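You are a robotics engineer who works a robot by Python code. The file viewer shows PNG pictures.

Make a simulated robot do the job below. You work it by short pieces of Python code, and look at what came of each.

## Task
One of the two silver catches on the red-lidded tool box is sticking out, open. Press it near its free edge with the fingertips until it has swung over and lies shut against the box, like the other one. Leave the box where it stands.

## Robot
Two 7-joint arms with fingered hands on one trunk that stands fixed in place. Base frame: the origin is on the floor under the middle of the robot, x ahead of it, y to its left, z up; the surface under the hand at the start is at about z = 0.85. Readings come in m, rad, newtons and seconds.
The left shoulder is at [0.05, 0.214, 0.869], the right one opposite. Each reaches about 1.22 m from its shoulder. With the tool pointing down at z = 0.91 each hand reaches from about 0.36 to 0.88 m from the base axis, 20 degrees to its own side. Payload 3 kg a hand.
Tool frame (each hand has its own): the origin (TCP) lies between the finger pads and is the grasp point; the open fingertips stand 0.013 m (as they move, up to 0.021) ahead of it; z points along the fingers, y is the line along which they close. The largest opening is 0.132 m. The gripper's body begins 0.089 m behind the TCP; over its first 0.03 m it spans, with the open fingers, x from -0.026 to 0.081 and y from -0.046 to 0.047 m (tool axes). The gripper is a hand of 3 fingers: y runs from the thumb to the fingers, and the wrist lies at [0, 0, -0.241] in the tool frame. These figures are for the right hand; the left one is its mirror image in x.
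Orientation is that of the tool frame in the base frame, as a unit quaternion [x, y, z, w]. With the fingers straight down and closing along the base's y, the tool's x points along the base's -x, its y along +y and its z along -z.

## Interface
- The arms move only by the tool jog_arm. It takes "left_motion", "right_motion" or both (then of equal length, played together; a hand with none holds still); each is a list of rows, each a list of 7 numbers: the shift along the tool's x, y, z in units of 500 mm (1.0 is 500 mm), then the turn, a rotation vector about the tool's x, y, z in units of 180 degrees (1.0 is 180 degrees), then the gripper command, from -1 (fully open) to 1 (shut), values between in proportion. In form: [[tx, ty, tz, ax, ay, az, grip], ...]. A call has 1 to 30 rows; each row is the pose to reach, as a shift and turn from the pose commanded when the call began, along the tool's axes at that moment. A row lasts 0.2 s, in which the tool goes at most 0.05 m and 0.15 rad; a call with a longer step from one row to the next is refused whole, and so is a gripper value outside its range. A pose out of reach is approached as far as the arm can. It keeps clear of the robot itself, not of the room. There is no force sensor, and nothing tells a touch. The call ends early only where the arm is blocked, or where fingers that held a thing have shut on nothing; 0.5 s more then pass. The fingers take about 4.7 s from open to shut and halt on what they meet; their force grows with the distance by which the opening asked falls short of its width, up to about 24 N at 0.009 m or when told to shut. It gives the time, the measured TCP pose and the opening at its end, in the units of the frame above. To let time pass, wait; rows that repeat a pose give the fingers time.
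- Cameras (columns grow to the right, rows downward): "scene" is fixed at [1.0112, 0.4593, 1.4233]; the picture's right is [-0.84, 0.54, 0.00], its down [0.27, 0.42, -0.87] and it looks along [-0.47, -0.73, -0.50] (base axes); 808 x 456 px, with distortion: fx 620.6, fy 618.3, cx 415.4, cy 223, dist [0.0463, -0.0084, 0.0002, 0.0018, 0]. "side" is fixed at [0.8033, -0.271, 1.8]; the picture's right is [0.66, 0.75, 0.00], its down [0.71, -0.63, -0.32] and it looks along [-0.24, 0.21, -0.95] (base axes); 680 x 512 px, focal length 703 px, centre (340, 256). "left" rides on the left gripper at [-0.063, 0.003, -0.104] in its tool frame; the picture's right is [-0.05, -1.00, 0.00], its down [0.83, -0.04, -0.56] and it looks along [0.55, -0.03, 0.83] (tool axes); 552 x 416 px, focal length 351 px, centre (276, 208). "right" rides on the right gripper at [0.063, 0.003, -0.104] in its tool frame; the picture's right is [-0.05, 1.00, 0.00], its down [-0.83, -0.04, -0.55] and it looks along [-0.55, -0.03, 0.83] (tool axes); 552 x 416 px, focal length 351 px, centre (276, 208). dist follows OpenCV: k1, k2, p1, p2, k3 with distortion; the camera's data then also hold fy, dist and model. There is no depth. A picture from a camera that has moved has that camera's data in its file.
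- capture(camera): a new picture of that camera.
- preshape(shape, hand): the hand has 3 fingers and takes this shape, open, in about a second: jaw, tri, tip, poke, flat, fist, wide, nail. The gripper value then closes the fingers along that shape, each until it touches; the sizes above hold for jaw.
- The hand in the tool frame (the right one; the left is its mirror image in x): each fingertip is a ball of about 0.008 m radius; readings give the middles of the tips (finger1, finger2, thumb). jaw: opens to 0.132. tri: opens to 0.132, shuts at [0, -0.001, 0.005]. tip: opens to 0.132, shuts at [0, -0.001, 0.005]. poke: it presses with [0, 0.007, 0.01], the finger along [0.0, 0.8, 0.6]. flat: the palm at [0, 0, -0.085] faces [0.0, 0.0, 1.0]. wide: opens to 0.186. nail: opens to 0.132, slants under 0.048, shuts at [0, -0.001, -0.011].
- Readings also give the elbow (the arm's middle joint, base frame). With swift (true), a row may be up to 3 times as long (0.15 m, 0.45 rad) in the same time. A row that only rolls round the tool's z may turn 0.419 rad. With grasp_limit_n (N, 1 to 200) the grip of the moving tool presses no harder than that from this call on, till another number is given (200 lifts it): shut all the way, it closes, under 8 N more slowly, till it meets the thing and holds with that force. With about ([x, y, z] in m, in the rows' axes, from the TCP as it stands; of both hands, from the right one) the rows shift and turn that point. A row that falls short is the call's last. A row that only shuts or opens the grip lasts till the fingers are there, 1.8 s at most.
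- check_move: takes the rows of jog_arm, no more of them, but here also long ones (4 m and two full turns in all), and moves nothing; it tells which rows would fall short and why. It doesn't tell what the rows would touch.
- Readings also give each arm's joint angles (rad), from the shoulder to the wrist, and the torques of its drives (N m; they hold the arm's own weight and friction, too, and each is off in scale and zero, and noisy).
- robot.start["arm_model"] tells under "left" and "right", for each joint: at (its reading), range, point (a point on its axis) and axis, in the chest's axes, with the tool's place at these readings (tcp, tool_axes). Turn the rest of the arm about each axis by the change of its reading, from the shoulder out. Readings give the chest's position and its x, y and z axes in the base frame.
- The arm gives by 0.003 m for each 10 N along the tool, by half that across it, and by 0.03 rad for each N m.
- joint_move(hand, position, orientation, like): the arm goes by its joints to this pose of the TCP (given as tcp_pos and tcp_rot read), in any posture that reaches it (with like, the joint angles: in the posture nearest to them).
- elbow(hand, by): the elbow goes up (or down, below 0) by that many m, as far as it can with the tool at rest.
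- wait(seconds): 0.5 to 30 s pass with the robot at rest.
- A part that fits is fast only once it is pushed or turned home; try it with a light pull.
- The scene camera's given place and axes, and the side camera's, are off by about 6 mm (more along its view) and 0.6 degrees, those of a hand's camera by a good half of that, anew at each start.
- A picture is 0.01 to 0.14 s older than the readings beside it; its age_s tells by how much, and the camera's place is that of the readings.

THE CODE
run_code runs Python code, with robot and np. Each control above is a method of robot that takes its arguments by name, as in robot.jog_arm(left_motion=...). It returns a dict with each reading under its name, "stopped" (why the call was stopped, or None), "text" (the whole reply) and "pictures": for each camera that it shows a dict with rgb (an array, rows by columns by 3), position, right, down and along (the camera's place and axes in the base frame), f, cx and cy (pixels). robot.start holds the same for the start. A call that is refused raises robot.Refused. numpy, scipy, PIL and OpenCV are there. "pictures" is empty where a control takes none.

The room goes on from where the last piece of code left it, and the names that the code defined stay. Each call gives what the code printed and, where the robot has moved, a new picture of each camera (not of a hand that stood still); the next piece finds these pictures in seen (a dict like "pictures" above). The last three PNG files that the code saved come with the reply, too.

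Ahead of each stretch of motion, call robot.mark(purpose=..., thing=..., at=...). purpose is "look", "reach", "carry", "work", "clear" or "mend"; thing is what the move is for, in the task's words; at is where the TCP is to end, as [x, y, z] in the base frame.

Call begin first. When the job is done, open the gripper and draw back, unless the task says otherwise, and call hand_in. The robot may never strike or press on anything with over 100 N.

Request:
begin()

```text
The code runs in /workdir/runs/start0.
time_s: 0.0
left_tcp_pos: [0.6038, 0.1834, 1.1224]
left_tcp_rot: [0.054, 0.999, 0.0, 0.0]
left_gripper_width: 0.1321
left_shape: jaw
left_fingertips: [[-0.012, 0.0741, 0.0056], [0.0126, 0.0746, 0.0049], [-0.0001, -0.0746, 0.0036]]
left_joint angles: [-0.084, 0.141, 0.017, 0.253, -0.033, 0.567, 1.529]
left_joint torques: [0.17, -15.67, 0.3, -4.34, -0.09, -0.2, -0.11]
left_elbow: [0.3568, 0.1984, 1.4417]
right_tcp_pos: [0.5374, -0.3295, 1.1384]
right_tcp_rot: [0.054, 0.999, 0.0, 0.0]
right_gripper_width: 0.1317
right_shape: jaw
right_fingertips: [[0.0118, 0.0738, 0.005], [-0.0122, 0.0741, 0.0048], [0.0006, -0.0751, 0.004]]
right_joint angles: [0.243, 0.093, -0.007, 0.298, 0.012, 0.557, -1.702]
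right_joint torques: [0.51, -13.93, 0.04, -4.44, -0.03, 0.13, 0.06]
right_elbow: [0.2931, -0.2702, 1.4645]
chest position: [-0.0009, -0.0007, 0.9539]
chest axes: [[1.0, 0.0, 0.0], [0.0, 1.0, 0.0], [0.0, 0.0, 1.0]]
at 0 s; pictures: scene, right, left, side
```

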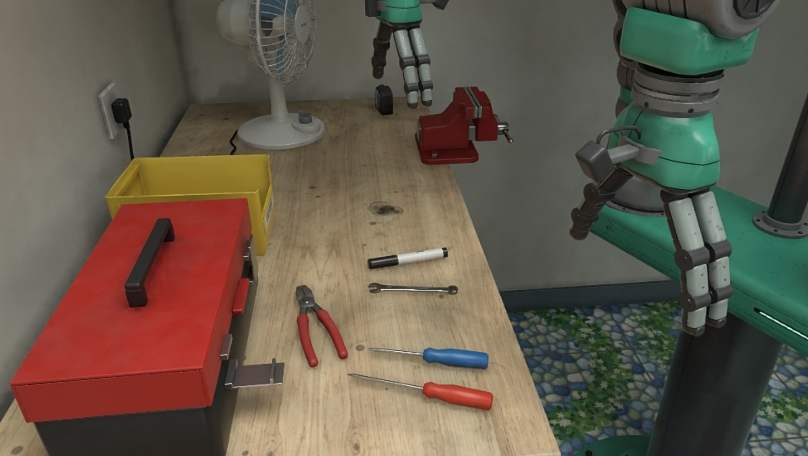

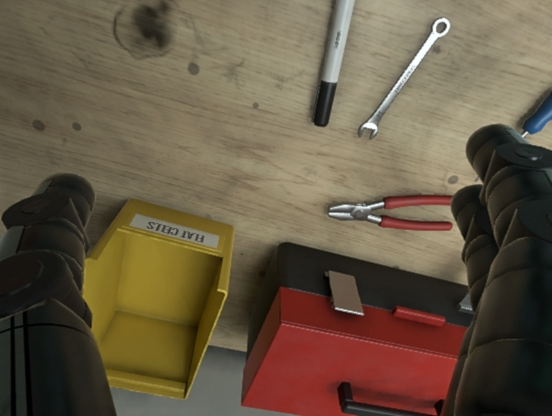

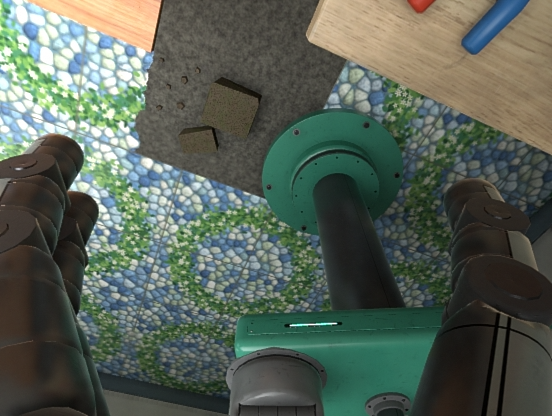

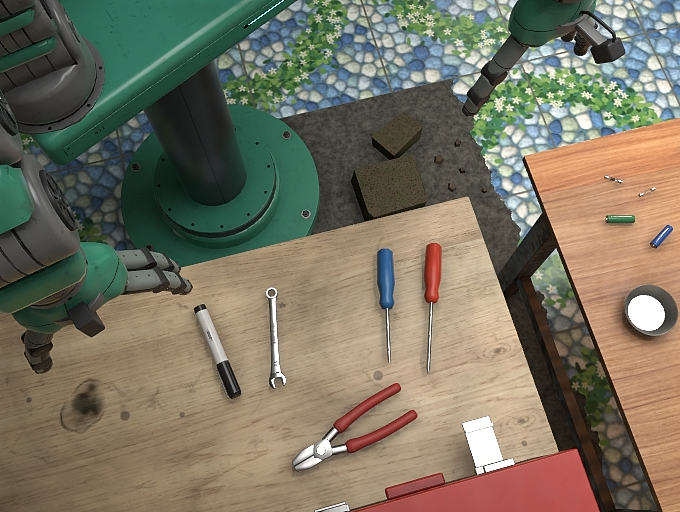

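```python
from PIL import Image
import cv2
S=robot.start
print(S.keys())
P=S['pictures']
for k,v in P.items():
    print(k,{a:b for a,b in v.items() if a!='rgb'})
def crop(p,box,s,name):
    im=Image.fromarray(p['rgb'] if isinstance(p,dict) else p).crop(box)
    im=im.resize((im.width*s,im.height*s),Image.BICUBIC); im.save(name)
crop(P['scene'],(190,220,320,410),6,'a.png')
crop(P['side'],(430,400,550,500),8,'b.png')
crop(P['right'],(290,240,490,340),6,'c.png')
print(S['arm_model'])
```

```text
dict_keys(['stopped', 'text', 'time_s', 'left_tcp_pos', 'left_tcp_rot', 'left_gripper_width', 'left_shape', 'left_fingertips', 'left_joint angles', 'left_joint torques', 'left_elbow', 'right_tcp_pos', 'right_tcp_rot', 'right_gripper_width', 'right_shape', 'right_fingertips', 'right_joint angles', 'right_joint torques', 'right_elbow', 'chest position', 'chest axes', 'pictures', 'arm_model'])
scene {'position': array([1.0112, 0.4593, 1.4233]), 'right': array([-0.8425,  0.5388,  0.    ]), 'down': array([ 0.2699,  0.422 , -0.8655]), 'along': array([-0.4663, -0.7291, -0.5009]), 'f': 620.6, 'cx': 415.4, 'cy': 223.0, 'fy': 618.3, 'dist': array([ 0.0463, -0.0084,  0.0002,  0.0018,  0.    ]), 'model': 'radial', 'age_s': 0.098}
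right {'position': array([ 0.4746, -0.3196,  1.2414]), 'right': array([1.573e-01, 9.875e-01, 2.000e-04]), 'down': array([ 0.8216, -0.1309,  0.5549]), 'along': array([ 0.5481, -0.0872, -0.8319]), 'f': 350.6, 'cx': 276.0, 'cy': 208.0, 'age_s': 0.044}
left {'position': array([0.6667, 0.1794, 1.2246]), 'right': array([-5.570e-02, -9.985e-01,  3.000e-04]), 'down': array([-0.8309,  0.0465,  0.5546]), 'along': array([-0.5537,  0.0307, -0.8322]), 'f': 350.6, 'cx': 276.0, 'cy': 208.0, 'age_s': 0.019}
side {'position': array([ 0.8033, -0.271 ,  1.8   ]), 'right': array([0.6607, 0.7507, 0.    ]), 'down': array([ 0.7116, -0.6263, -0.3185]), 'along': array([-0.2391,  0.2104, -0.9479]), 'f': 703.4, 'cx': 340.0, 'cy': 256.0, 'age_s': 0.064}
{'left': {'at': [-0.08395, 0.1419, 0.01798, 0.25395, -0.03316, 0.56671, 1.52821], 'range': [[-2.46091, 2.46091], [-0.41888, 0.64577], [-0.62832, 0.62832], [-0.29671, 0.64577], [-2.86234, 2.86234], [-0.68068, 0.68068], [-3.00197, 3.00197]], 'point': [[0.05, 0.2137, -0.085], [0.0818, 0.2111, 0.1477], [0.1442, 0.2072, 0.2857], [0.3543, 0.1992, 0.487], [0.4292, 0.1944, 0.4967], [0.6031, 0.1831, 0.4092], [0.6031, 0.1831, 0.3492]], 'axis': [[0.0, 0.0, 1.0], [0.2517, 2.9894, 0.0], [-1.8152, 0.1528, 0.8256], [0.2763, 3.9883, -0.1308], [-0.9896, 0.0643, -0.129], [0.1946, 2.9937, 0.0003], [-0.0002, -0.0001, 1.0]], 'slides': [False, False, False, False, False, False, False], 'tcp': [0.6031, 0.1831, 0.1678], 'tool_axes': [[-0.9942, 0.1073, -0.0002], [0.1073, 0.9942, 0.0001], [0.0002, 0.0001, -1.0]]}, 'right': {'at': [0.24278, 0.0925, -0.00611, 0.29863, 0.01204, 0.55659, -1.70152], 'range': [[-2.46091, 2.46091], [-0.41888, 0.64577], [-0.62832, 0.62832], [-0.29671, 0.64577], [-2.86234, 2.86234], [-0.68068, 0.68068], [-3.00197, 3.00197]], 'point': [[0.05, -0.2138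, -0.085], [0.0703, -0.2188, 0.1499], [0.1107, -0.2283, 0.2956], [0.2959, -0.2709, 0.5099], [0.3692, -0.2887, 0.5174], [0.5374, -0.3295, 0.426], [0.5373, -0.3295, 0.366]], 'axis': [[0.0, 0.0, -1.0], [0.7211, 2.912, 0.0], [1.8672, -0.4624, -0.5476], [0.9482, 3.8857, -0.0477], [0.967, -0.2348, 0.0985], [0.7078, 2.9153, 0.0003], [-0.0003, 0.0002, -1.0]], 'slides': [False, False, False, False, False, False, False], 'tcp': [0.5373, -0.3294, 0.1846], 'tool_axes': [[-0.9942, 0.1072, 0.0003], [0.1072, 0.9942, 0.0002], [-0.0003, 0.0002, -1.0]]}}
at 0 s; pictures: a.png, b.png, c.png
```

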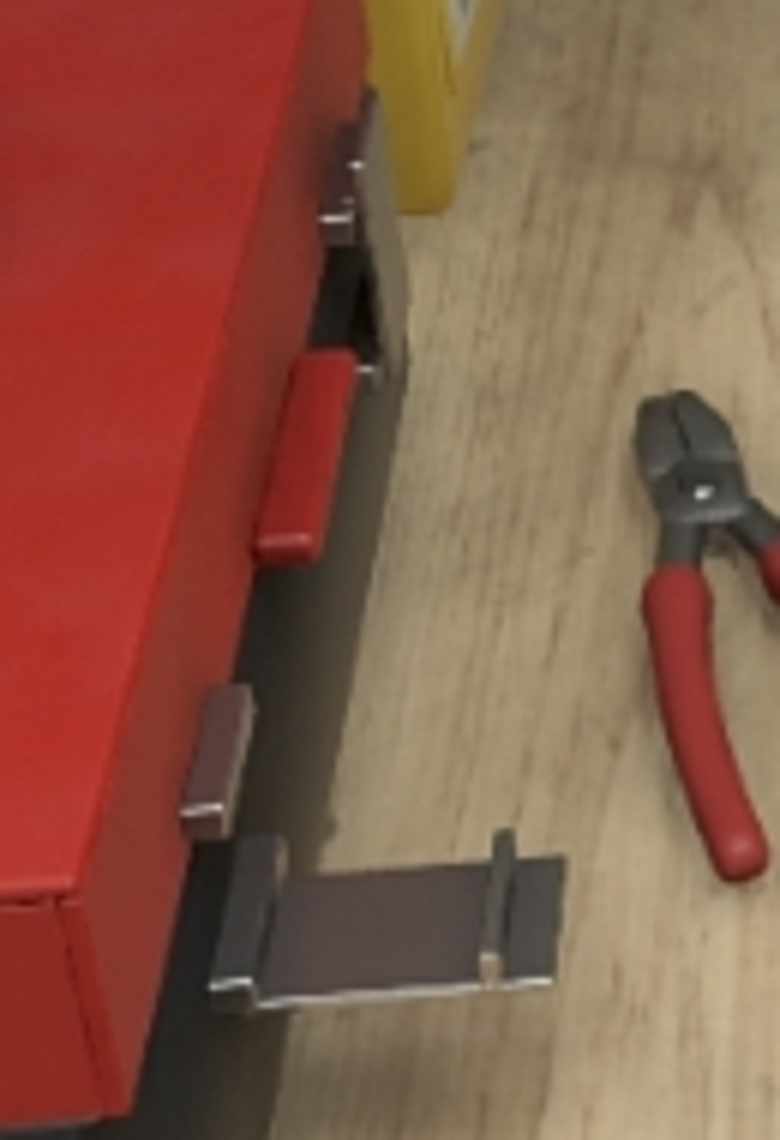

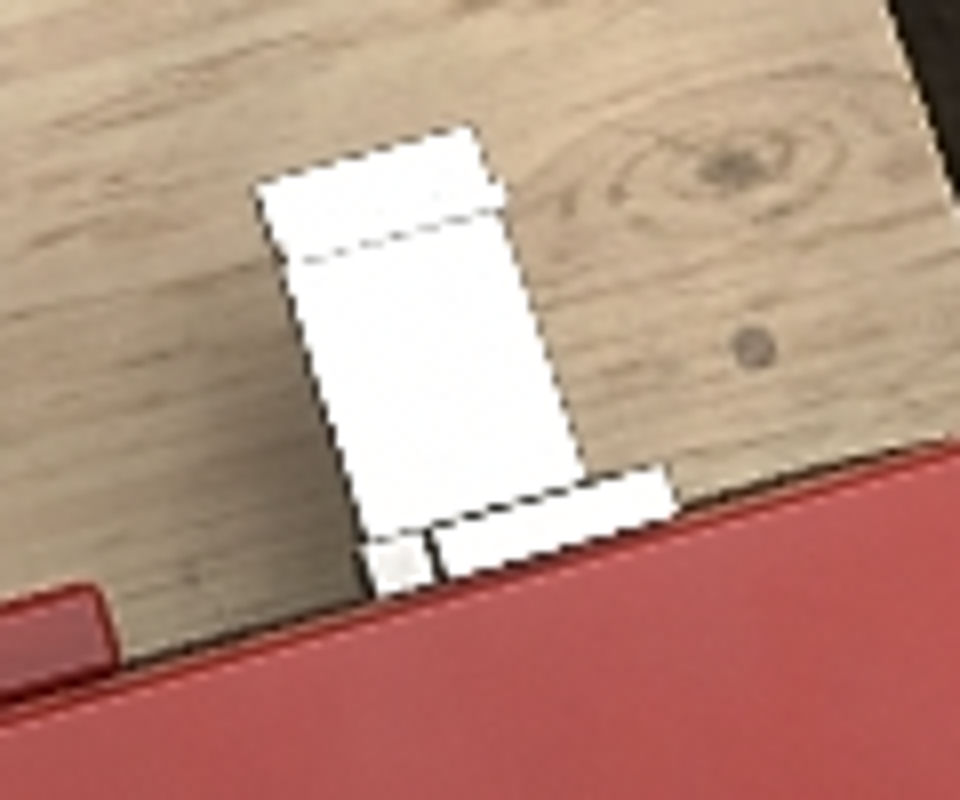

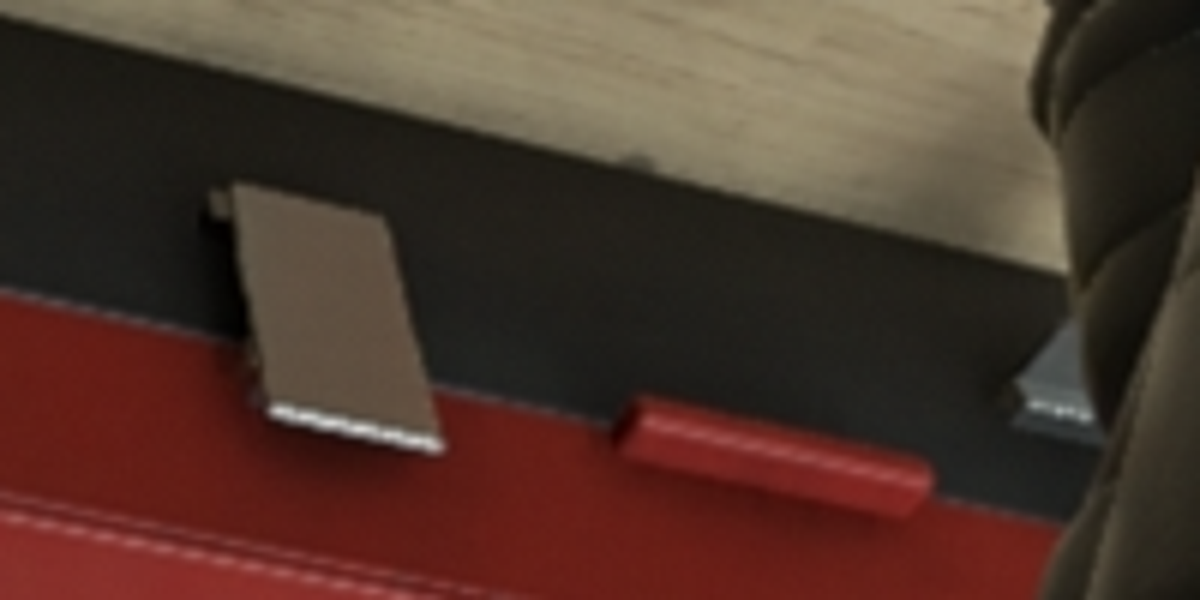

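```python
def ray(p,u,v):
    if 'dist' in p:
        K=np.array([[p['f'],0,p['cx']],[0,p['fy'],p['cy']],[0,0,1]])
        x,y=cv2.undistortPoints(np.array([[[u,v]]],float),K,np.array(p['dist']))[0,0]
    else:
        x=(u-p['cx'])/p['f'];y=(v-p['cy'])/p['f']
    d=p['along']+x*p['right']+y*p['down']
    return np.array(p['position']),d/np.linalg.norm(d)
def proj(p,X):
    X=np.atleast_2d(X)-p['position']
    c=np.stack([X@p['right'],X@p['down'],X@p['along']],1)
    if 'dist' in p:
        K=np.array([[p['f'],0,p['cx']],[0,p['fy'],p['cy']],[0,0,1]])
        return cv2.projectPoints(c,np.zeros(3),np.zeros(3),K,np.array(p['dist']))[0][:,0]
    return np.stack([p['cx']+p['f']*c[:,0]/c[:,2],p['cy']+p['f']*c[:,1]/c[:,2]],1)
def tri(*rs):
    A=np.zeros((3,3));b=np.zeros(3)
    for o,d in rs:
        M=np.eye(3)-np.outer(d,d);A+=M;b+=M@o
    X=np.linalg.solve(A,b)
    return X,[round(float(np.linalg.norm(np.cross(X-o,d))),4) for o,d in rs]
def onz(r,z):
    o,d=r;return o+d*(z-o[2])/d[2]
np.set_printoptions(precision=4,suppress=True)
sc=lambda x,y:ray(P['scene'],190+x/6-.5,220+y/6-.5)
sd=lambda x,y:ray(P['side'],430+x/8-.5,400+y/8-.5)
rt=lambda x,y:ray(P['right'],290+x/6-.5,240+y/6-.5)
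print('free far',tri(sc(566,855),sd(256,186)))
print('free near',tri(sc(556,980),sd(468,126)))
print('lug outer far',tri(sc(252,686),sd(432,530)))
print('lug outer near',tri(sc(222,805),sd(662,466)))
print('hinge far',tri(sc(280,835),sd(360,545),rt(1015,390)))
print('red tab near',tri(sc(318,540),sd(98,585),rt(930,482)))
print('red tab far',tri(sc(356,352),ray(P['side'],385,487),rt(640,412)))
print('closed top far',tri(sc(375,88),rt(268,412)))
print('closed top near',tri(sc(360,165),rt(442,445)))
print('closed bottom near',tri(sc(398,380),rt(385,215)))
print('closed bottom far',tri(sc(408,290),rt(236,182)))
print('lid corner',tri(ray(P['scene'],203,368),ray(P['side'],577,449)))
print('blue tip',tri(ray(P['scene'],369,349),ray(P['side'],389,362)))
print('red tip',tri(ray(P['scene'],348,374),ray(P['side'],429,372)))
print('knot',tri(ray(P['scene'],385,208),ray(P['side'],86,405),ray(P['right'],150,22)))
print('spot',tri(ray(P['scene'],359,347),ray(P['side'],378,375)))
print('plier tip',tri(ray(P['scene'],301,286),ray(P['side'],294,466),ray(P['right'],328,211)))
```

```text
free far (array([ 0.841 , -0.1027,  0.9019]), [0.0007, 0.0007])
free near (array([ 0.8561, -0.0712,  0.9018]), [0.001, 0.001])
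lug outer far (array([ 0.8901, -0.1268,  0.951 ]), [0.001, 0.001])
lug outer near (array([ 0.9057, -0.0957,  0.9521]), [0.001, 0.001])
hinge far (array([ 0.8894, -0.1296,  0.9114]), [0.0011, 0.0005, 0.0008])
red tab near (array([ 0.8643, -0.1671,  0.9509]), [0.0025, 0.0015, 0.0019])
red tab far (array([ 0.8338, -0.2275,  0.9503]), [0.0016, 0.0011, 0.0016])
closed top far (array([ 0.8003, -0.303 ,  0.9686]), [0.0015, 0.0015])
closed top near (array([ 0.8152, -0.2704,  0.9691]), [0.0011, 0.0011])
closed bottom near (array([ 0.814 , -0.2703,  0.9082]), [0.0008, 0.0008])
closed bottom far (array([ 0.7989, -0.3023,  0.9095]), [0.0001, 0.0001])
lid corner (array([ 0.9412, -0.0427,  0.9907]), [0.0019, 0.0019])
blue tip (array([ 0.7212, -0.1115,  0.8582]), [0.0009, 0.0009])
red tip (array([ 0.7673, -0.0813,  0.8615]), [0.0002, 0.0002])
knot (array([ 0.4963, -0.4511,  0.8509]), [0.002, 0.0015, 0.0032])
spot (array([ 0.7244, -0.1331,  0.8475]), [0.0, 0.0])
plier tip (array([ 0.7403, -0.2932,  0.86  ]), [0.0011, 0.001, 0.0009])
at 0 s; pictures: none, as the robot has not moved
```

```python
from scipy.spatial.transform import Rotation as R, Slerp
from scipy.optimize import least_squares
AM=S['arm_model'];CH=np.array(S['chest position'])
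def fk(h,q,pts=False):
    m=AM[h];Rm=np.eye(3);t=np.zeros(3);out=[]
    for i in range(7):
        a=np.array(m['axis'][i]);p=np.array(m['point'][i])
        out.append(Rm@p+t+CH)
        Ri=R.from_rotvec(a*(q[i]-m['at'][i])).as_matrix()
        t=t+Rm@(p-Ri@p);Rm=Rm@Ri
    X=Rm@np.array(m['tcp'])+t+CH;Q=Rm@np.array(m['tool_axes']).T
    return (X,Q,out) if pts else (X,Q)
def ik(h,X,Q,q0=None):
    m=AM[h];rg=np.array(m['range']);q0=np.array(m['at']) if q0 is None else q0
    def f(q):
        x,Qq=fk(h,q);return np.r_[x-X,0.3*R.from_matrix(Qq@Q.T).as_rotvec(),0.002*(q-q0)]
    r=least_squares(f,np.clip(q0,rg[:,0]+1e-4,rg[:,1]-1e-4),bounds=(rg[:,0],rg[:,1]))
    return r.x,np.linalg.norm(r.fun[:6])
# box direction
a=onz(ray(P['side'],577,449),0.99);b=onz(ray(P['side'],352,512),0.99);print((a-b)/np.linalg.norm(a-b))
a=onz(ray(P['scene'],203,368),0.99);b=onz(ray(P['scene'],247,198),0.99);print(a,b,(a-b)/np.linalg.norm(a-b))
print(tri(ray(P['scene'],247,198),ray(P['right'],281,322)))
T=np.array([0.435,0.900,0]);T/=np.linalg.norm(T);N=np.array([-T[1],T[0],0]);Z=np.array([0,0,1.])
for tilt in (0,30,45,60,75,90):
    a=np.radians(tilt);z=-N*np.sin(a)-Z*np.cos(a)
    Q=np.stack([np.cross(T,z),T,z],1)
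    for X in ([0.85,-0.087,0.89],[0.885,-0.105,0.96]):
        q,e=ik('left',np.array(X),Q);print(tilt,q,round(e,4),fk('left',q,True)[2][3],fk('left',q,True)[2][5])
crop(P['scene'],(550,0,808,350),3,'a.png')
crop(P['side'],(0,200,220,400),4,'b.png')
crop(P['side'],(440,0,640,130),5,'c.png')
```

```text
[0.4482 0.894  0.    ]
[ 0.9392 -0.0429  0.99  ] [ 0.7796 -0.3702  0.99  ] [0.4382 0.8989 0.    ]
(array([ 0.7824, -0.3627,  0.9949]), [0.0011, 0.0011])
0 [-0.3658  0.4293  0.0036 -0.0451 -0.0022  0.6096  1.4786] 0.0994 [0.4864 0.049  1.1155] [ 0.7309 -0.0424  1.1238]
0 [-0.3709  0.4022  0.0035 -0.0451 -0.0027  0.6128  1.4836] 0.1339 [0.4832 0.0477 1.1508] [ 0.7258 -0.0444  1.1803]
30 [-0.3507  0.4417  0.0094 -0.0449  0.0547  0.4885  1.4613] 0.0056 [0.4901 0.0585 1.0993] [ 0.735  -0.0323  1.0978]
30 [-0.3591  0.4135  0.0095 -0.045   0.0476  0.495   1.473 ] 0.0397 [0.4875 0.0553 1.1361] [ 0.7311 -0.0366  1.1568]
45 [-0.1696  0.3738 -0.1122  0.126   0.1864  0.2419  1.4445] 0.0 [0.4853 0.0786 1.1845] [ 0.6964 -0.0127  1.0607]
45 [-0.2276  0.409  -0.0721 -0.0129  0.1033  0.393   1.5042] 0.0 [0.4915 0.072  1.141 ] [ 0.7313 -0.0307  1.1307]
60 [ 0.1286  0.3718 -0.3432  0.1403  0.289   0.111   1.5694] 0.0 [0.4708 0.0962 1.1631] [0.6618 0.004  1.0107]
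60 [-0.0629  0.366  -0.1889  0.11    0.2493  0.1766  1.4778] 0.0 [0.4817 0.0872 1.1887] [ 0.6968 -0.014   1.0807]
75 [-0.0976  0.3946 -0.2086  0.2025 -0.0231 -0.0629  1.7513] 0.0 [0.4782 0.0623 1.1518] [0.6401 0.0145 0.9525]
75 [ 0.0407  0.3765 -0.2945  0.1317  0.1051  0.0384  1.7113] 0.0 [0.473  0.0814 1.1645] [ 0.6751 -0.0035  1.0225]
90 [-0.132   0.4376 -0.1636  0.1897 -0.0021 -0.1712  1.6547] 0.0 [0.4873 0.0686 1.1011] [0.6327 0.0181 0.8901]
90 [-0.1199  0.4111 -0.1758  0.155   0.0103 -0.1002  1.6753] 0.0 [0.4849 0.0681 1.1338] [0.6677 0.0001 0.9601]
at 0 s; pictures: a.png, b.png, c.png
```

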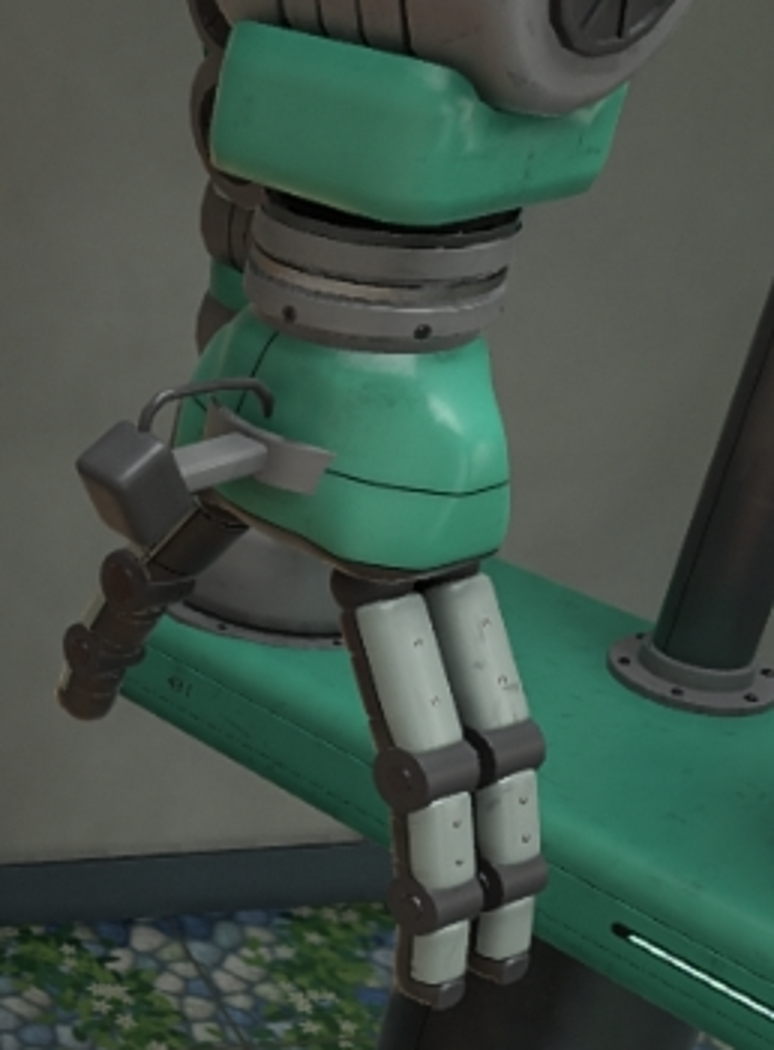

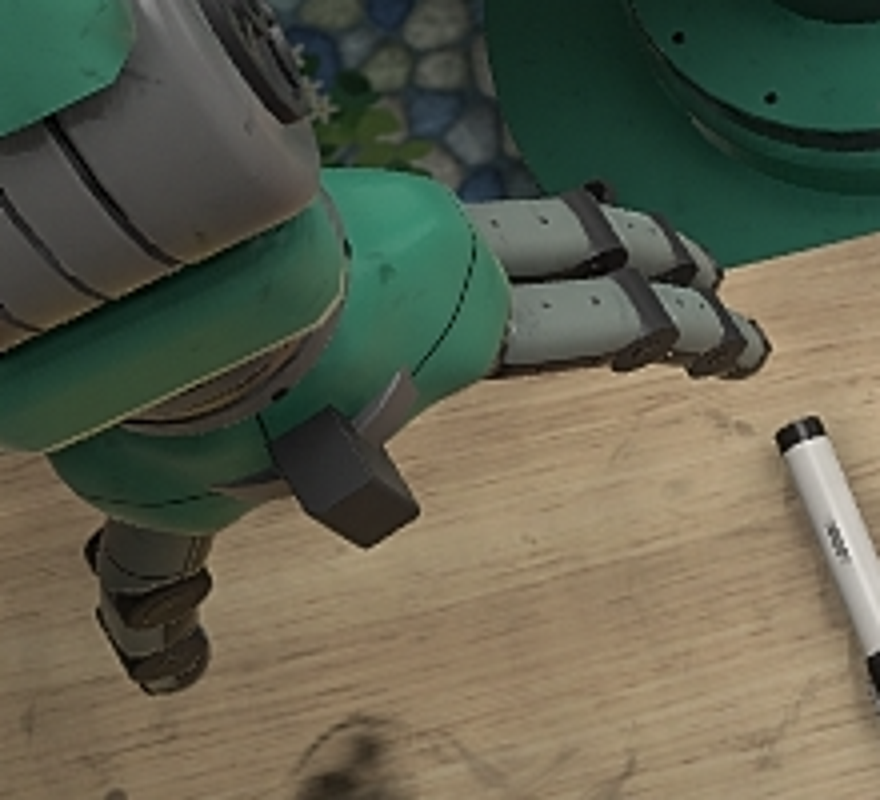

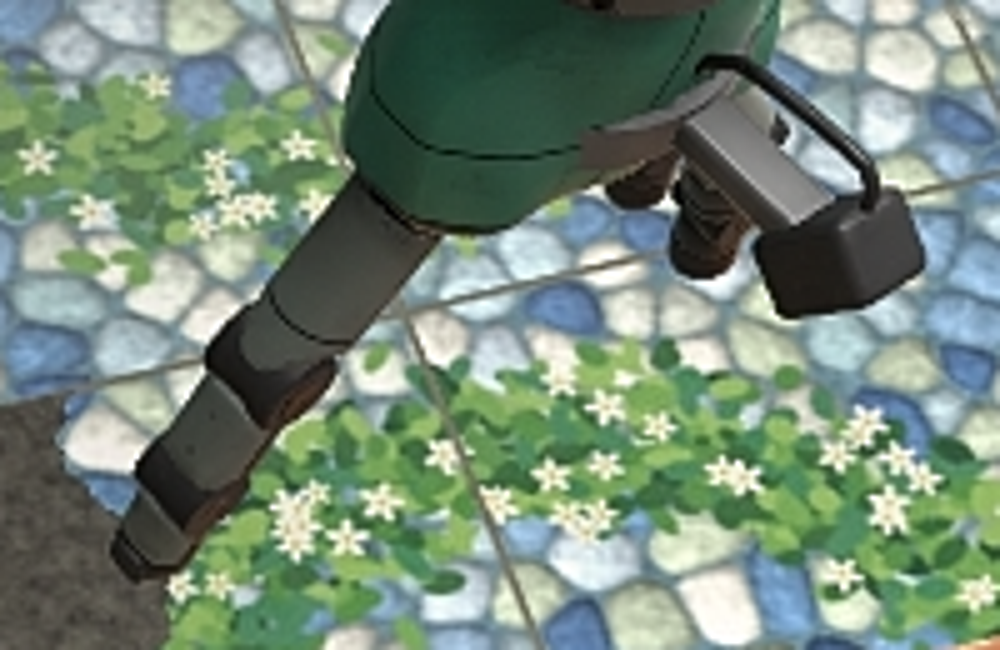

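```python
T=np.array([0.44,0.898,0]);T/=np.linalg.norm(T);N=np.array([-T[1],T[0],0])
def ori(tilt,ydown=True):
    a=np.radians(tilt);z=-N*np.sin(a)-Z*np.cos(a)
    y=N*np.cos(a)-Z*np.sin(a)
    if not ydown:y=-y
    return np.stack([np.cross(y,z),y,z],1)
for h in('left','right'):
  for yd in (True,False):
    for tilt in (60,75):
        Q=ori(tilt,yd);off=np.array([0,0.074 if yd else 0.008,0.005])
        for X in ([0.80,-0.063,0.885],[0.855,-0.09,0.885],[0.885,-0.105,0.96]):
            best=None
            for q7 in (-2.5,0,2.5):
                q0=np.array(AM[h]['at']);q0[6]=q7
                q,e=ik(h,np.array(X)-Q@off,Q,q0)
                s=e+0.001*np.linalg.norm(q-AM[h]['at'])
                if best is None or s<best[0]:best=(s,q,e)
            s,q,e=best
            print(h,yd,tilt,q,round(e,4),fk(h,q,True)[2][3],fk(h,q,True)[2][5])
```

```text
left True 60 [-0.7709  0.3036  0.4545  0.1943  0.2974  0.1232  2.19  ] 0.0001 [0.449  0.1237 1.2109] [0.6416 0.0146 1.0723]
left True 60 [-0.3016  0.3677  0.0137  0.1386  0.3329  0.1561  2.7415] 0.0 [0.4881 0.0856 1.1952] [ 0.6966 -0.0123  1.0723]
left True 60 [-0.3642  0.3794  0.0332  0.0332  0.1578  0.2791  2.9351] 0.0 [0.4854 0.0673 1.18  ] [ 0.7266 -0.0273  1.1473]
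left True 75 [-0.8647  0.2995  0.6283  0.4166  2.5671  0.2649 -0.4654] 0.0001 [0.4295 0.1652 1.1634] [0.6036 0.0334 1.0202]
left True 75 [ 0.208   0.3645 -0.381   0.1318  0.4637  0.0343  3.002 ] 0.0 [0.4687 0.1123 1.165 ] [0.6585 0.0063 1.0202]
left True 75 [-0.702   0.3665  0.4038  0.1747  1.3646  0.1239  1.3074] 0.0 [0.4681 0.1162 1.1589] [ 0.6885 -0.0086  1.0952]
left False 60 [ 0.2735  0.3125 -0.6283  0.2078 -0.4488  0.0271  1.183 ] 0.0001 [0.3928 0.044  1.1535] [0.6049 0.0326 1.0014]
left False 60 [ 0.0516  0.3891 -0.4331  0.202  -1.0842  0.0411  1.5041] 0.0 [0.4338 0.0281 1.1303] [0.6598 0.0056 1.0013]
left False 60 [ 0.0073  0.3605 -0.24    0.1154  0.2837  0.1685 -0.075 ] 0.0 [0.478  0.0927 1.19  ] [ 0.6898 -0.0094  1.0763]
left False 75 [-0.1767  0.3767 -0.1562  0.2894 -0.063  -0.1586  0.1844] 0.0 [0.4754 0.0539 1.1781] [0.5844 0.0426 0.9411]
left False 75 [-0.0984  0.4026 -0.2063  0.1998 -0.0347 -0.0668  0.1802] 0.0 [0.4797 0.0629 1.1423] [0.6394 0.0156 0.9411]
left False 75 [ 0.0448  0.3738 -0.3067  0.1431  0.0567  0.0245  0.2043] 0.0 [0.4699 0.0775 1.1661] [0.6694 0.0006 1.0161]
right True 60 [ 0.3449  0.3325 -0.5994  0.0629 -0.4969  0.4243 -1.7265] 0.0 [ 0.4076 -0.0872  1.1326] [0.6417 0.0146 1.0724]
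right True 60 [-0.0503  0.3761 -0.2814  0.1174 -0.7795  0.3465 -1.7961] 0.0001 [ 0.4499 -0.0559  1.1501] [ 0.6966 -0.0124  1.0723]
right True 60 [-0.1302  0.4061 -0.1649 -0.0152 -0.6969  0.4296 -2.2491] 0.0001 [ 0.4696 -0.0746  1.124 ] [ 0.7266 -0.0274  1.1474]
right True 75 [ 0.1886  0.3272 -0.6283  0.1802 -0.8615  0.3688 -1.2115] 0.0001 [ 0.3723 -0.0257  1.1292] [0.6035 0.0333 1.0203]
right True 75 [-0.0046  0.381  -0.4013  0.1963 -1.2015  0.3349 -1.1931] 0.0 [ 0.4217 -0.0266  1.1282] [0.6584 0.0063 1.0203]
right True 75 [-0.0492  0.36   -0.3174  0.1563 -1.1036  0.3297 -1.4881] 0.0001 [ 0.4374 -0.0416  1.1638] [ 0.6884 -0.0087  1.0953]
right False 60 [-0.6986  0.3581  0.4023  0.2704  1.0879 -0.1995 -1.1306] 0.0 [ 0.4522 -0.1182  1.1522] [0.6048 0.0326 1.0013]
right False 60 [-0.5097  0.3948  0.27    0.2333  1.3773 -0.1676 -1.2947] 0.0 [ 0.4742 -0.1283  1.1294] [0.6598 0.0056 1.0013]
right False 60 [-0.4431  0.3737  0.2335  0.2196  1.6074 -0.1687 -1.5512] 0.0 [ 0.4771 -0.1394  1.1581] [ 0.6897 -0.0094  1.0762]
right False 75 [-0.6576  0.3913  0.3212  0.2618  0.8543 -0.2525 -0.8135] 0.0 [ 0.4593 -0.0925  1.1278] [0.5844 0.0426 0.9411]
right False 75 [-0.4873  0.4209  0.2188  0.214   1.0529 -0.2102 -0.9514] 0.0 [ 0.4762 -0.1113  1.1025] [0.6394 0.0156 0.9411]
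right False 75 [-0.5094  0.3897  0.266   0.1979  1.1465 -0.1845 -1.1704] 0.0 [ 0.4738 -0.1266  1.1358] [0.6694 0.0006 1.016 ]
at 0 s; pictures: none, as the robot has not moved
```

```python
tc=T@np.array([0.8486,-0.087,0]);H=T*tc+N*(-0.8545)+Z*0.908;print(H,tc,T@np.array([0.898,-0.1113,0]))
OFF=np.array([0,0.0742,0.005])
cmd={h:(np.array(S[h+'_tcp_pos']),R.from_quat(S[h+'_tcp_rot']).as_matrix()) for h in('left','right')}
def rows(h,poses,g=-1):
    X0,Q0=cmd[h]
    return [[*map(float,Q0.T@(X-X0)/0.5),*map(float,R.from_matrix(Q0.T@Q).as_rotvec()/np.pi),g] for X,Q in poses]
def tip(n,z,t=0):return H+N*n+Z*z+T*t
def arc(th,r=0.046,d=0.0095):
    a=np.radians(th);return tip(r*np.cos(a)+d*np.sin(a),r*np.sin(a)-d*np.cos(a))
def reach(h,Q1,n=16):
    X0,Q0=cmd[h];X1=tip(0.085,-0.015)-Q1@OFF
    C=X1+N*0.06+Z*0.06
    sl=Slerp([0,1],R.from_matrix([Q0,Q1]));out=[]
    w=np.minimum(1,np.minimum(np.arange(1,n+1)/2.5,np.arange(n,0,-1)/3.5));ss=np.cumsum(w)/w.sum()
    for s in ss:
        s=min(s,1);out.append(((1-s)**2*X0+2*s*(1-s)*C+s*s*X1,sl(s).as_matrix()))
    return out
for h in('left','right'):
  for tilt in (58,64,70):
    Q1=ori(tilt);ps=reach(h,Q1)
    ps+=[(tip(0.047,-0.024)-Q1@OFF,Q1)]+[(arc(t)-Q1@OFF,Q1) for t in range(0,91,15)]+[(tip(0.05,0.06)-Q1@OFF,Q1),(tip(0.1,0.09)-Q1@OFF,Q1)]
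    r=robot.check_move(**{h+'_motion':rows(h,ps)});print(h,tilt,np.linalg.norm(rows(h,ps)[-1][3:6])*np.pi,r['text'])
```

```text
[ 0.8973 -0.1108  0.908 ] 0.2952574094857715 0.29517200965657103
left 58 1.5452601069099654 every row is in reach
left fingertips at the last pose, as now bent (base frame): [[0.812, -0.056, 0.997], [0.802, -0.078, 0.997], [0.877, -0.101, 1.124]]
left 64 1.6066369670924041 every row is in reach
left fingertips at the last pose, as now bent (base frame): [[0.812, -0.056, 0.997], [0.802, -0.078, 0.997], [0.865, -0.095, 1.132]]
left 70 1.6713847109137359 every row is in reach
left fingertips at the last pose, as now bent (base frame): [[0.812, -0.056, 0.997], [0.802, -0.078, 0.997], [0.852, -0.089, 1.138]]
right 58 1.5452601069099654 every row is in reach
right fingertips at the last pose, as now bent (base frame): [[0.802, -0.077, 0.998], [0.812, -0.056, 0.998], [0.877, -0.101, 1.125]]
right 64 1.6066369670924041 every row is in reach
right fingertips at the last pose, as now bent (base frame): [[0.802, -0.077, 0.998], [0.812, -0.056, 0.998], [0.865, -0.095, 1.132]]
right 70 1.6713847109137359 every row is in reach
right fingertips at the last pose, as now bent (base frame): [[0.802, -0.077, 0.998], [0.812, -0.056, 0.998], [0.852, -0.089, 1.138]]
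at 0 s; pictures: scene, side
```

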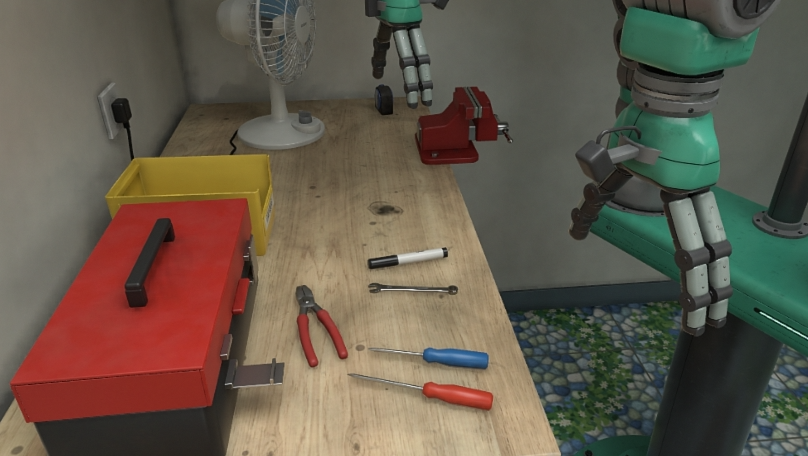

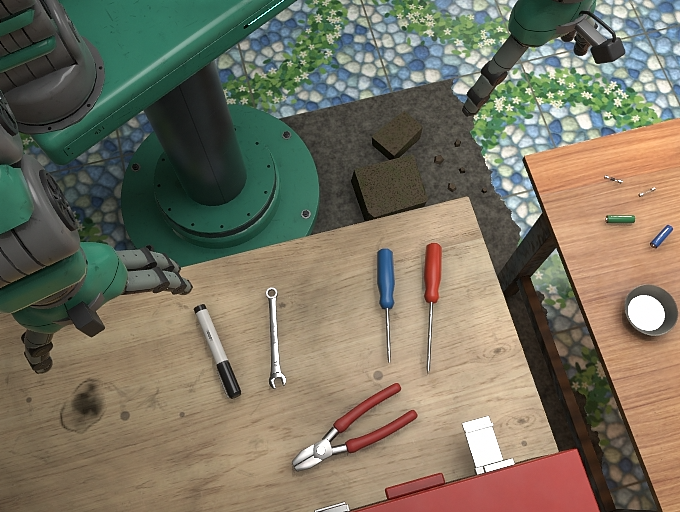

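```python
for h in('left','right'):
    Q1=ori(68);ps=reach(h,Q1)
    ps+=[(tip(0.047,-0.024)-Q1@OFF,Q1)]+[(arc(t)-Q1@OFF,Q1) for t in range(0,91,15)]+[(tip(0.05,0.06)-Q1@OFF,Q1),(tip(0.1,0.09)-Q1@OFF,Q1)]
    q=np.array(AM[h]['at']);print(h)
    for X,Q in ps:
        q,e=ik(h,X,Q,q);print(q,round(e,4),X+Q@OFF,fk(h,q,True)[2][4])
```

```text
left
[-0.0953  0.1495  0.0242  0.2469 -0.0137  0.5618  1.5658] 0.0 [0.6201 0.2435 1.1095] [0.4359 0.1926 1.4446]
[-0.1196  0.162   0.0356  0.2391  0.0242  0.5449  1.6418] 0.0 [0.6362 0.2169 1.0939] [0.4482 0.1889 1.433 ]
[-0.149   0.1765  0.05    0.2319  0.0674  0.5191  1.7288] 0.0 [0.6554 0.1849 1.0746] [0.462  0.1843 1.4182]
[-0.1769  0.19    0.0641  0.2276  0.1071  0.4885  1.8065] 0.0 [0.6737 0.1542 1.0556] [0.4743 0.1795 1.4029]
[-0.2039  0.2027  0.0782  0.2259  0.1443  0.4538  1.875 ] 0.0 [0.691  0.1249 1.037 ] [0.4853 0.1747 1.3872]
[-0.2303  0.2148  0.0927  0.2264  0.1802  0.4156  1.9341] 0.0 [0.7075 0.0971 1.0189] [0.4951 0.1699 1.371 ]
[-0.2571  0.2266  0.1081  0.2286  0.2162  0.3747  1.9831] 0.0 [0.7232 0.0708 1.0014] [0.504  0.1651 1.3541]
[-0.2856  0.2384  0.1258  0.2319  0.2537  0.3316  2.0205] 0.0 [0.7382 0.0461 0.9845] [0.5121 0.1604 1.3362]
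[-0.318   0.2504  0.1477  0.2356  0.2947  0.2874  2.0433] 0.0 [0.7524 0.023  0.9684] [0.5194 0.1561 1.3168]
[-0.3588  0.2626  0.1781  0.2391  0.3413  0.243   2.0456] 0.0 [0.766  0.0016 0.953 ] [0.5259 0.1526 1.2955]
[-0.4176  0.2749  0.2258  0.2408  0.3947  0.2002  2.0168] 0.0 [ 0.7789 -0.018   0.9385] [0.5309 0.1504 1.2708]
[-0.5165  0.2858  0.3081  0.2364  0.4478  0.1637  1.9462] 0.0 [ 0.7911 -0.0357  0.9249] [0.5321 0.1493 1.2405]
[-0.676   0.2928  0.4336  0.2162  0.4879  0.1428  1.8485] 0.0 [ 0.8027 -0.0514  0.9123] [0.5247 0.1454 1.2027]
[-0.8446  0.2978  0.5494  0.1804  0.5291  0.1427  1.7774] 0.0 [ 0.8121 -0.0632  0.9022] [0.5103 0.1345 1.1665]
[-0.9567  0.3057  0.6133  0.1488  0.5748  0.1504  1.7558] 0.0 [ 0.818  -0.0702  0.896 ] [0.4982 0.1223 1.1425]
[-0.9764  0.3145  0.6283  0.1482  0.6899  0.1445  1.6699] 0.0001 [ 0.8209 -0.0734  0.893 ] [0.4953 0.1209 1.1291]
[-0.8051  0.3721  0.4627  0.1338  0.7902  0.1467  1.8481] 0.0 [ 0.855  -0.0902  0.884 ] [0.5299 0.1014 1.1249]
[-0.7612  0.3612  0.4348  0.1466  0.779   0.1382  1.8581] 0.0 [ 0.8559 -0.0906  0.8985] [0.5341 0.1045 1.1406]
[-0.7314  0.3513  0.4169  0.1575  0.7699  0.1315  1.8625] 0.0 [ 0.8551 -0.0902  0.9107] [0.536  0.1076 1.1537]
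[-0.6719  0.3462  0.3728  0.1675  0.773   0.1242  1.8916] 0.0 [ 0.8572 -0.0912  0.9228] [0.5412 0.1091 1.1677]
[-0.5734  0.3458  0.2943  0.1754  0.7892  0.1169  1.9552] 0.0 [ 0.862  -0.0936  0.9338] [0.5495 0.1083 1.1821]
[-0.4465  0.3472  0.1768  0.1671  0.6869  0.118   2.1975] 0.0001 [ 0.8692 -0.0971  0.9431] [0.5571 0.0979 1.2003]
[-0.4688  0.3509  0.1645  0.1346  0.4705  0.1431  2.4522] 0.0 [ 0.8783 -0.1016  0.95  ] [0.5553 0.0796 1.206 ]
[-0.5012  0.3622  0.1689  0.0995  0.3597  0.1722  2.5827] 0.0 [ 0.8887 -0.1067  0.954 ] [0.5546 0.0661 1.1999]
[-0.6843  0.3089  0.3537  0.1598  0.4159  0.1385  2.2413] 0.0 [ 0.8524 -0.0888  0.968 ] [0.5317 0.0987 1.2211]
[-0.7078  0.2424  0.4276  0.2279  0.3228  0.093   2.1283] 0.0 [ 0.8075 -0.0668  0.998 ] [0.5064 0.138  1.2582]
right
[ 0.2155  0.0984 -0.027   0.2964  0.0246  0.5455 -1.6907] 0.0 [ 0.5575 -0.2403  1.1246] [ 0.379  -0.2703  1.4661]
[ 0.1687  0.1105 -0.0674  0.2905  0.0428  0.5259 -1.6735] 0.0 [ 0.5808 -0.2113  1.1073] [ 0.397  -0.2339  1.4543]
[ 0.1225  0.1272 -0.1177  0.2784  0.0559  0.5071 -1.6527] 0.0 [ 0.6084 -0.1787  1.0859] [ 0.416  -0.1906  1.4361]
[ 0.0906  0.1451 -0.1674  0.2622  0.058   0.4934 -1.6324] 0.0 [ 0.6343 -0.1499  1.0651] [ 0.4312 -0.151   1.4146]
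[ 0.0726  0.1636 -0.2166  0.2429  0.0484  0.484  -1.6129] 0.0 [ 0.6586 -0.1251  1.0448] [ 0.4429 -0.1159  1.3903]
[ 0.0675  0.1823 -0.2651  0.2212  0.0264  0.4779 -1.5947] 0.0 [ 0.6815 -0.104   1.0252] [ 0.4518 -0.086   1.3638]
[ 0.074   0.2011 -0.3126  0.1978 -0.0087  0.4743 -1.5791] 0.0 [ 0.7028 -0.0868  1.0063] [ 0.4582 -0.0615  1.3355]
[ 0.0901  0.2202 -0.3586  0.1736 -0.0579  0.4725 -1.5675] 0.0 [ 0.7227 -0.0733  0.9882] [ 0.4627 -0.0425  1.3059]
[ 0.1131  0.2398 -0.402   0.1495 -0.1226  0.4713 -1.5618] 0.0 [ 0.7412 -0.0635  0.9711] [ 0.4655 -0.0288  1.2754]
[ 0.1392  0.26   -0.4412  0.1275 -0.204   0.4689 -1.5633] 0.0 [ 0.7584 -0.0573  0.9548] [ 0.467  -0.0196  1.2447]
[ 0.1633  0.2805 -0.4746  0.1107 -0.3006  0.4623 -1.571 ] 0.0 [ 0.7742 -0.0545  0.9396] [ 0.4673 -0.0138  1.2148]
[ 0.184   0.2997 -0.5026  0.1016 -0.407   0.4489 -1.5789] 0.0 [ 0.7886 -0.0552  0.9255] [ 0.4664 -0.0101  1.1868]
[ 0.2061  0.3165 -0.5292  0.1001 -0.5169  0.4289 -1.5788] 0.0 [ 0.8017 -0.0592  0.9125] [ 0.4642 -0.0087  1.1607]
[ 0.2323  0.3289 -0.5542  0.1029 -0.6132  0.4088 -1.5685] 0.0 [ 0.8118 -0.0652  0.9023] [ 0.4615 -0.0102  1.1392]
[ 0.2557  0.3364 -0.573   0.1058 -0.6795  0.3949 -1.5558] 0.0 [ 0.818  -0.0704  0.896 ] [ 0.4593 -0.013   1.125 ]
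[ 0.2694  0.3401 -0.5832  0.1073 -0.7137  0.388  -1.5477] 0.0 [ 0.8209 -0.0734  0.893 ] [ 0.4581 -0.0149  1.1178]
[ 0.1937  0.3922 -0.4753  0.0809 -0.8671  0.3826 -1.6557] 0.0 [ 0.855  -0.0902  0.884 ] [ 0.4883 -0.0264  1.0989]
[ 0.1836  0.3792 -0.4697  0.0871 -0.8364  0.38   -1.6648] 0.0 [ 0.8559 -0.0906  0.8985] [ 0.4888 -0.0251  1.113 ]
[ 0.1766  0.3669 -0.4682  0.0939 -0.8079  0.3777 -1.6676] 0.0 [ 0.8551 -0.0902  0.9107] [ 0.4879 -0.0233  1.1253]
[ 0.1624  0.3595 -0.4563  0.0966 -0.7915  0.3758 -1.686 ] 0.0 [ 0.8572 -0.0912  0.9228] [ 0.4894 -0.0228  1.1359]
[ 0.1432  0.3574 -0.4356  0.0943 -0.7871  0.3753 -1.7192] 0.0 [ 0.862  -0.0936  0.9338] [ 0.4933 -0.0239  1.144 ]
[ 0.1187  0.3608 -0.407   0.0868 -0.7939  0.3761 -1.7662] 0.0 [ 0.8692 -0.0971  0.9431] [ 0.4993 -0.0264  1.1488]
[ 0.0856  0.3694 -0.3696  0.0741 -0.8101  0.378  -1.8265] 0.0 [ 0.8783 -0.1016  0.95  ] [ 0.507  -0.0297  1.1497]
[ 0.0362  0.3829 -0.3198  0.0563 -0.8335  0.3798 -1.9012] 0.0 [ 0.8887 -0.1067  0.954 ] [ 0.5159 -0.0326  1.1465]
[ 0.068   0.3197 -0.4063  0.1367 -0.7481  0.3549 -1.6859] 0.0 [ 0.8524 -0.0888  0.968 ] [ 0.4847 -0.0086  1.1846]
[ 0.003   0.2602 -0.441   0.2023 -0.6461  0.3318 -1.5787] 0.0 [ 0.8075 -0.0668  0.998 ] [0.4433 0.0246 1.2258]
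at 0 s; pictures: none, as the robot has not moved
```

```python
X0,Q0=cmd['left']
def intool(r,x):
    o,d=r;o=Q0.T@(o-X0);d=Q0.T@d;return o+d*(x-o[0])/d[0]
s3=lambda x,y:ray(P['scene'],550+x/3-.5,y/3-.5)
for nm,px,x in[('tip',(432,985),-.012),('j3',(408,905),-.023),('j2',(400,776),-.023),('j1',(348,590),-.023),('thumb',(86,695),0),('t3',(80,650),-.011),('t2',(120,577),-.011)]:
    print(nm,intool(s3(*px),x))
for h in('left','right'):
    X,Q=cmd[h];tp=X+np.array(S[h+'_fingertips'])@Q.T
    print(h,proj(P['scene'],tp),proj(P['side'],tp))
for px in[(500,270),(245,255),(625,90),(230,25)]:print(intool(s3(*px),0))
crop(P['scene'],(340,0,460,120),7,'a.png')
crop(P['side'],(0,0,220,400),2,'b.png')
```

```text
tip [-0.012   0.0726  0.0145]
j3 [-0.023   0.0679 -0.0119]
j2 [-0.023   0.0566 -0.0442]
j1 [-0.023   0.0293 -0.0838]
thumb [ 0.     -0.0797  0.0112]
t3 [-0.011  -0.0737 -0.0115]
t2 [-0.011  -0.0615 -0.043 ]
left [[697.7036 319.9911]
 [721.5941 310.9299]
 [582.6325 226.841 ]] [[582.958   45.2454]
 [569.2125  29.724 ]
 [474.6155 102.8669]]
right [[427.7397  97.966 ]
 [412.7613 100.367 ]
 [378.9183  71.2985]] [[173.0756 266.3547]
 [185.81   285.0876]
 [ 44.0055 361.1599]]
[ 0.      0.0311 -0.1628]
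[ 0.     -0.0463 -0.145 ]
[ 0.      0.0493 -0.2069]
[ 0.     -0.066  -0.2009]
at 0 s; pictures: a.png, b.png
```

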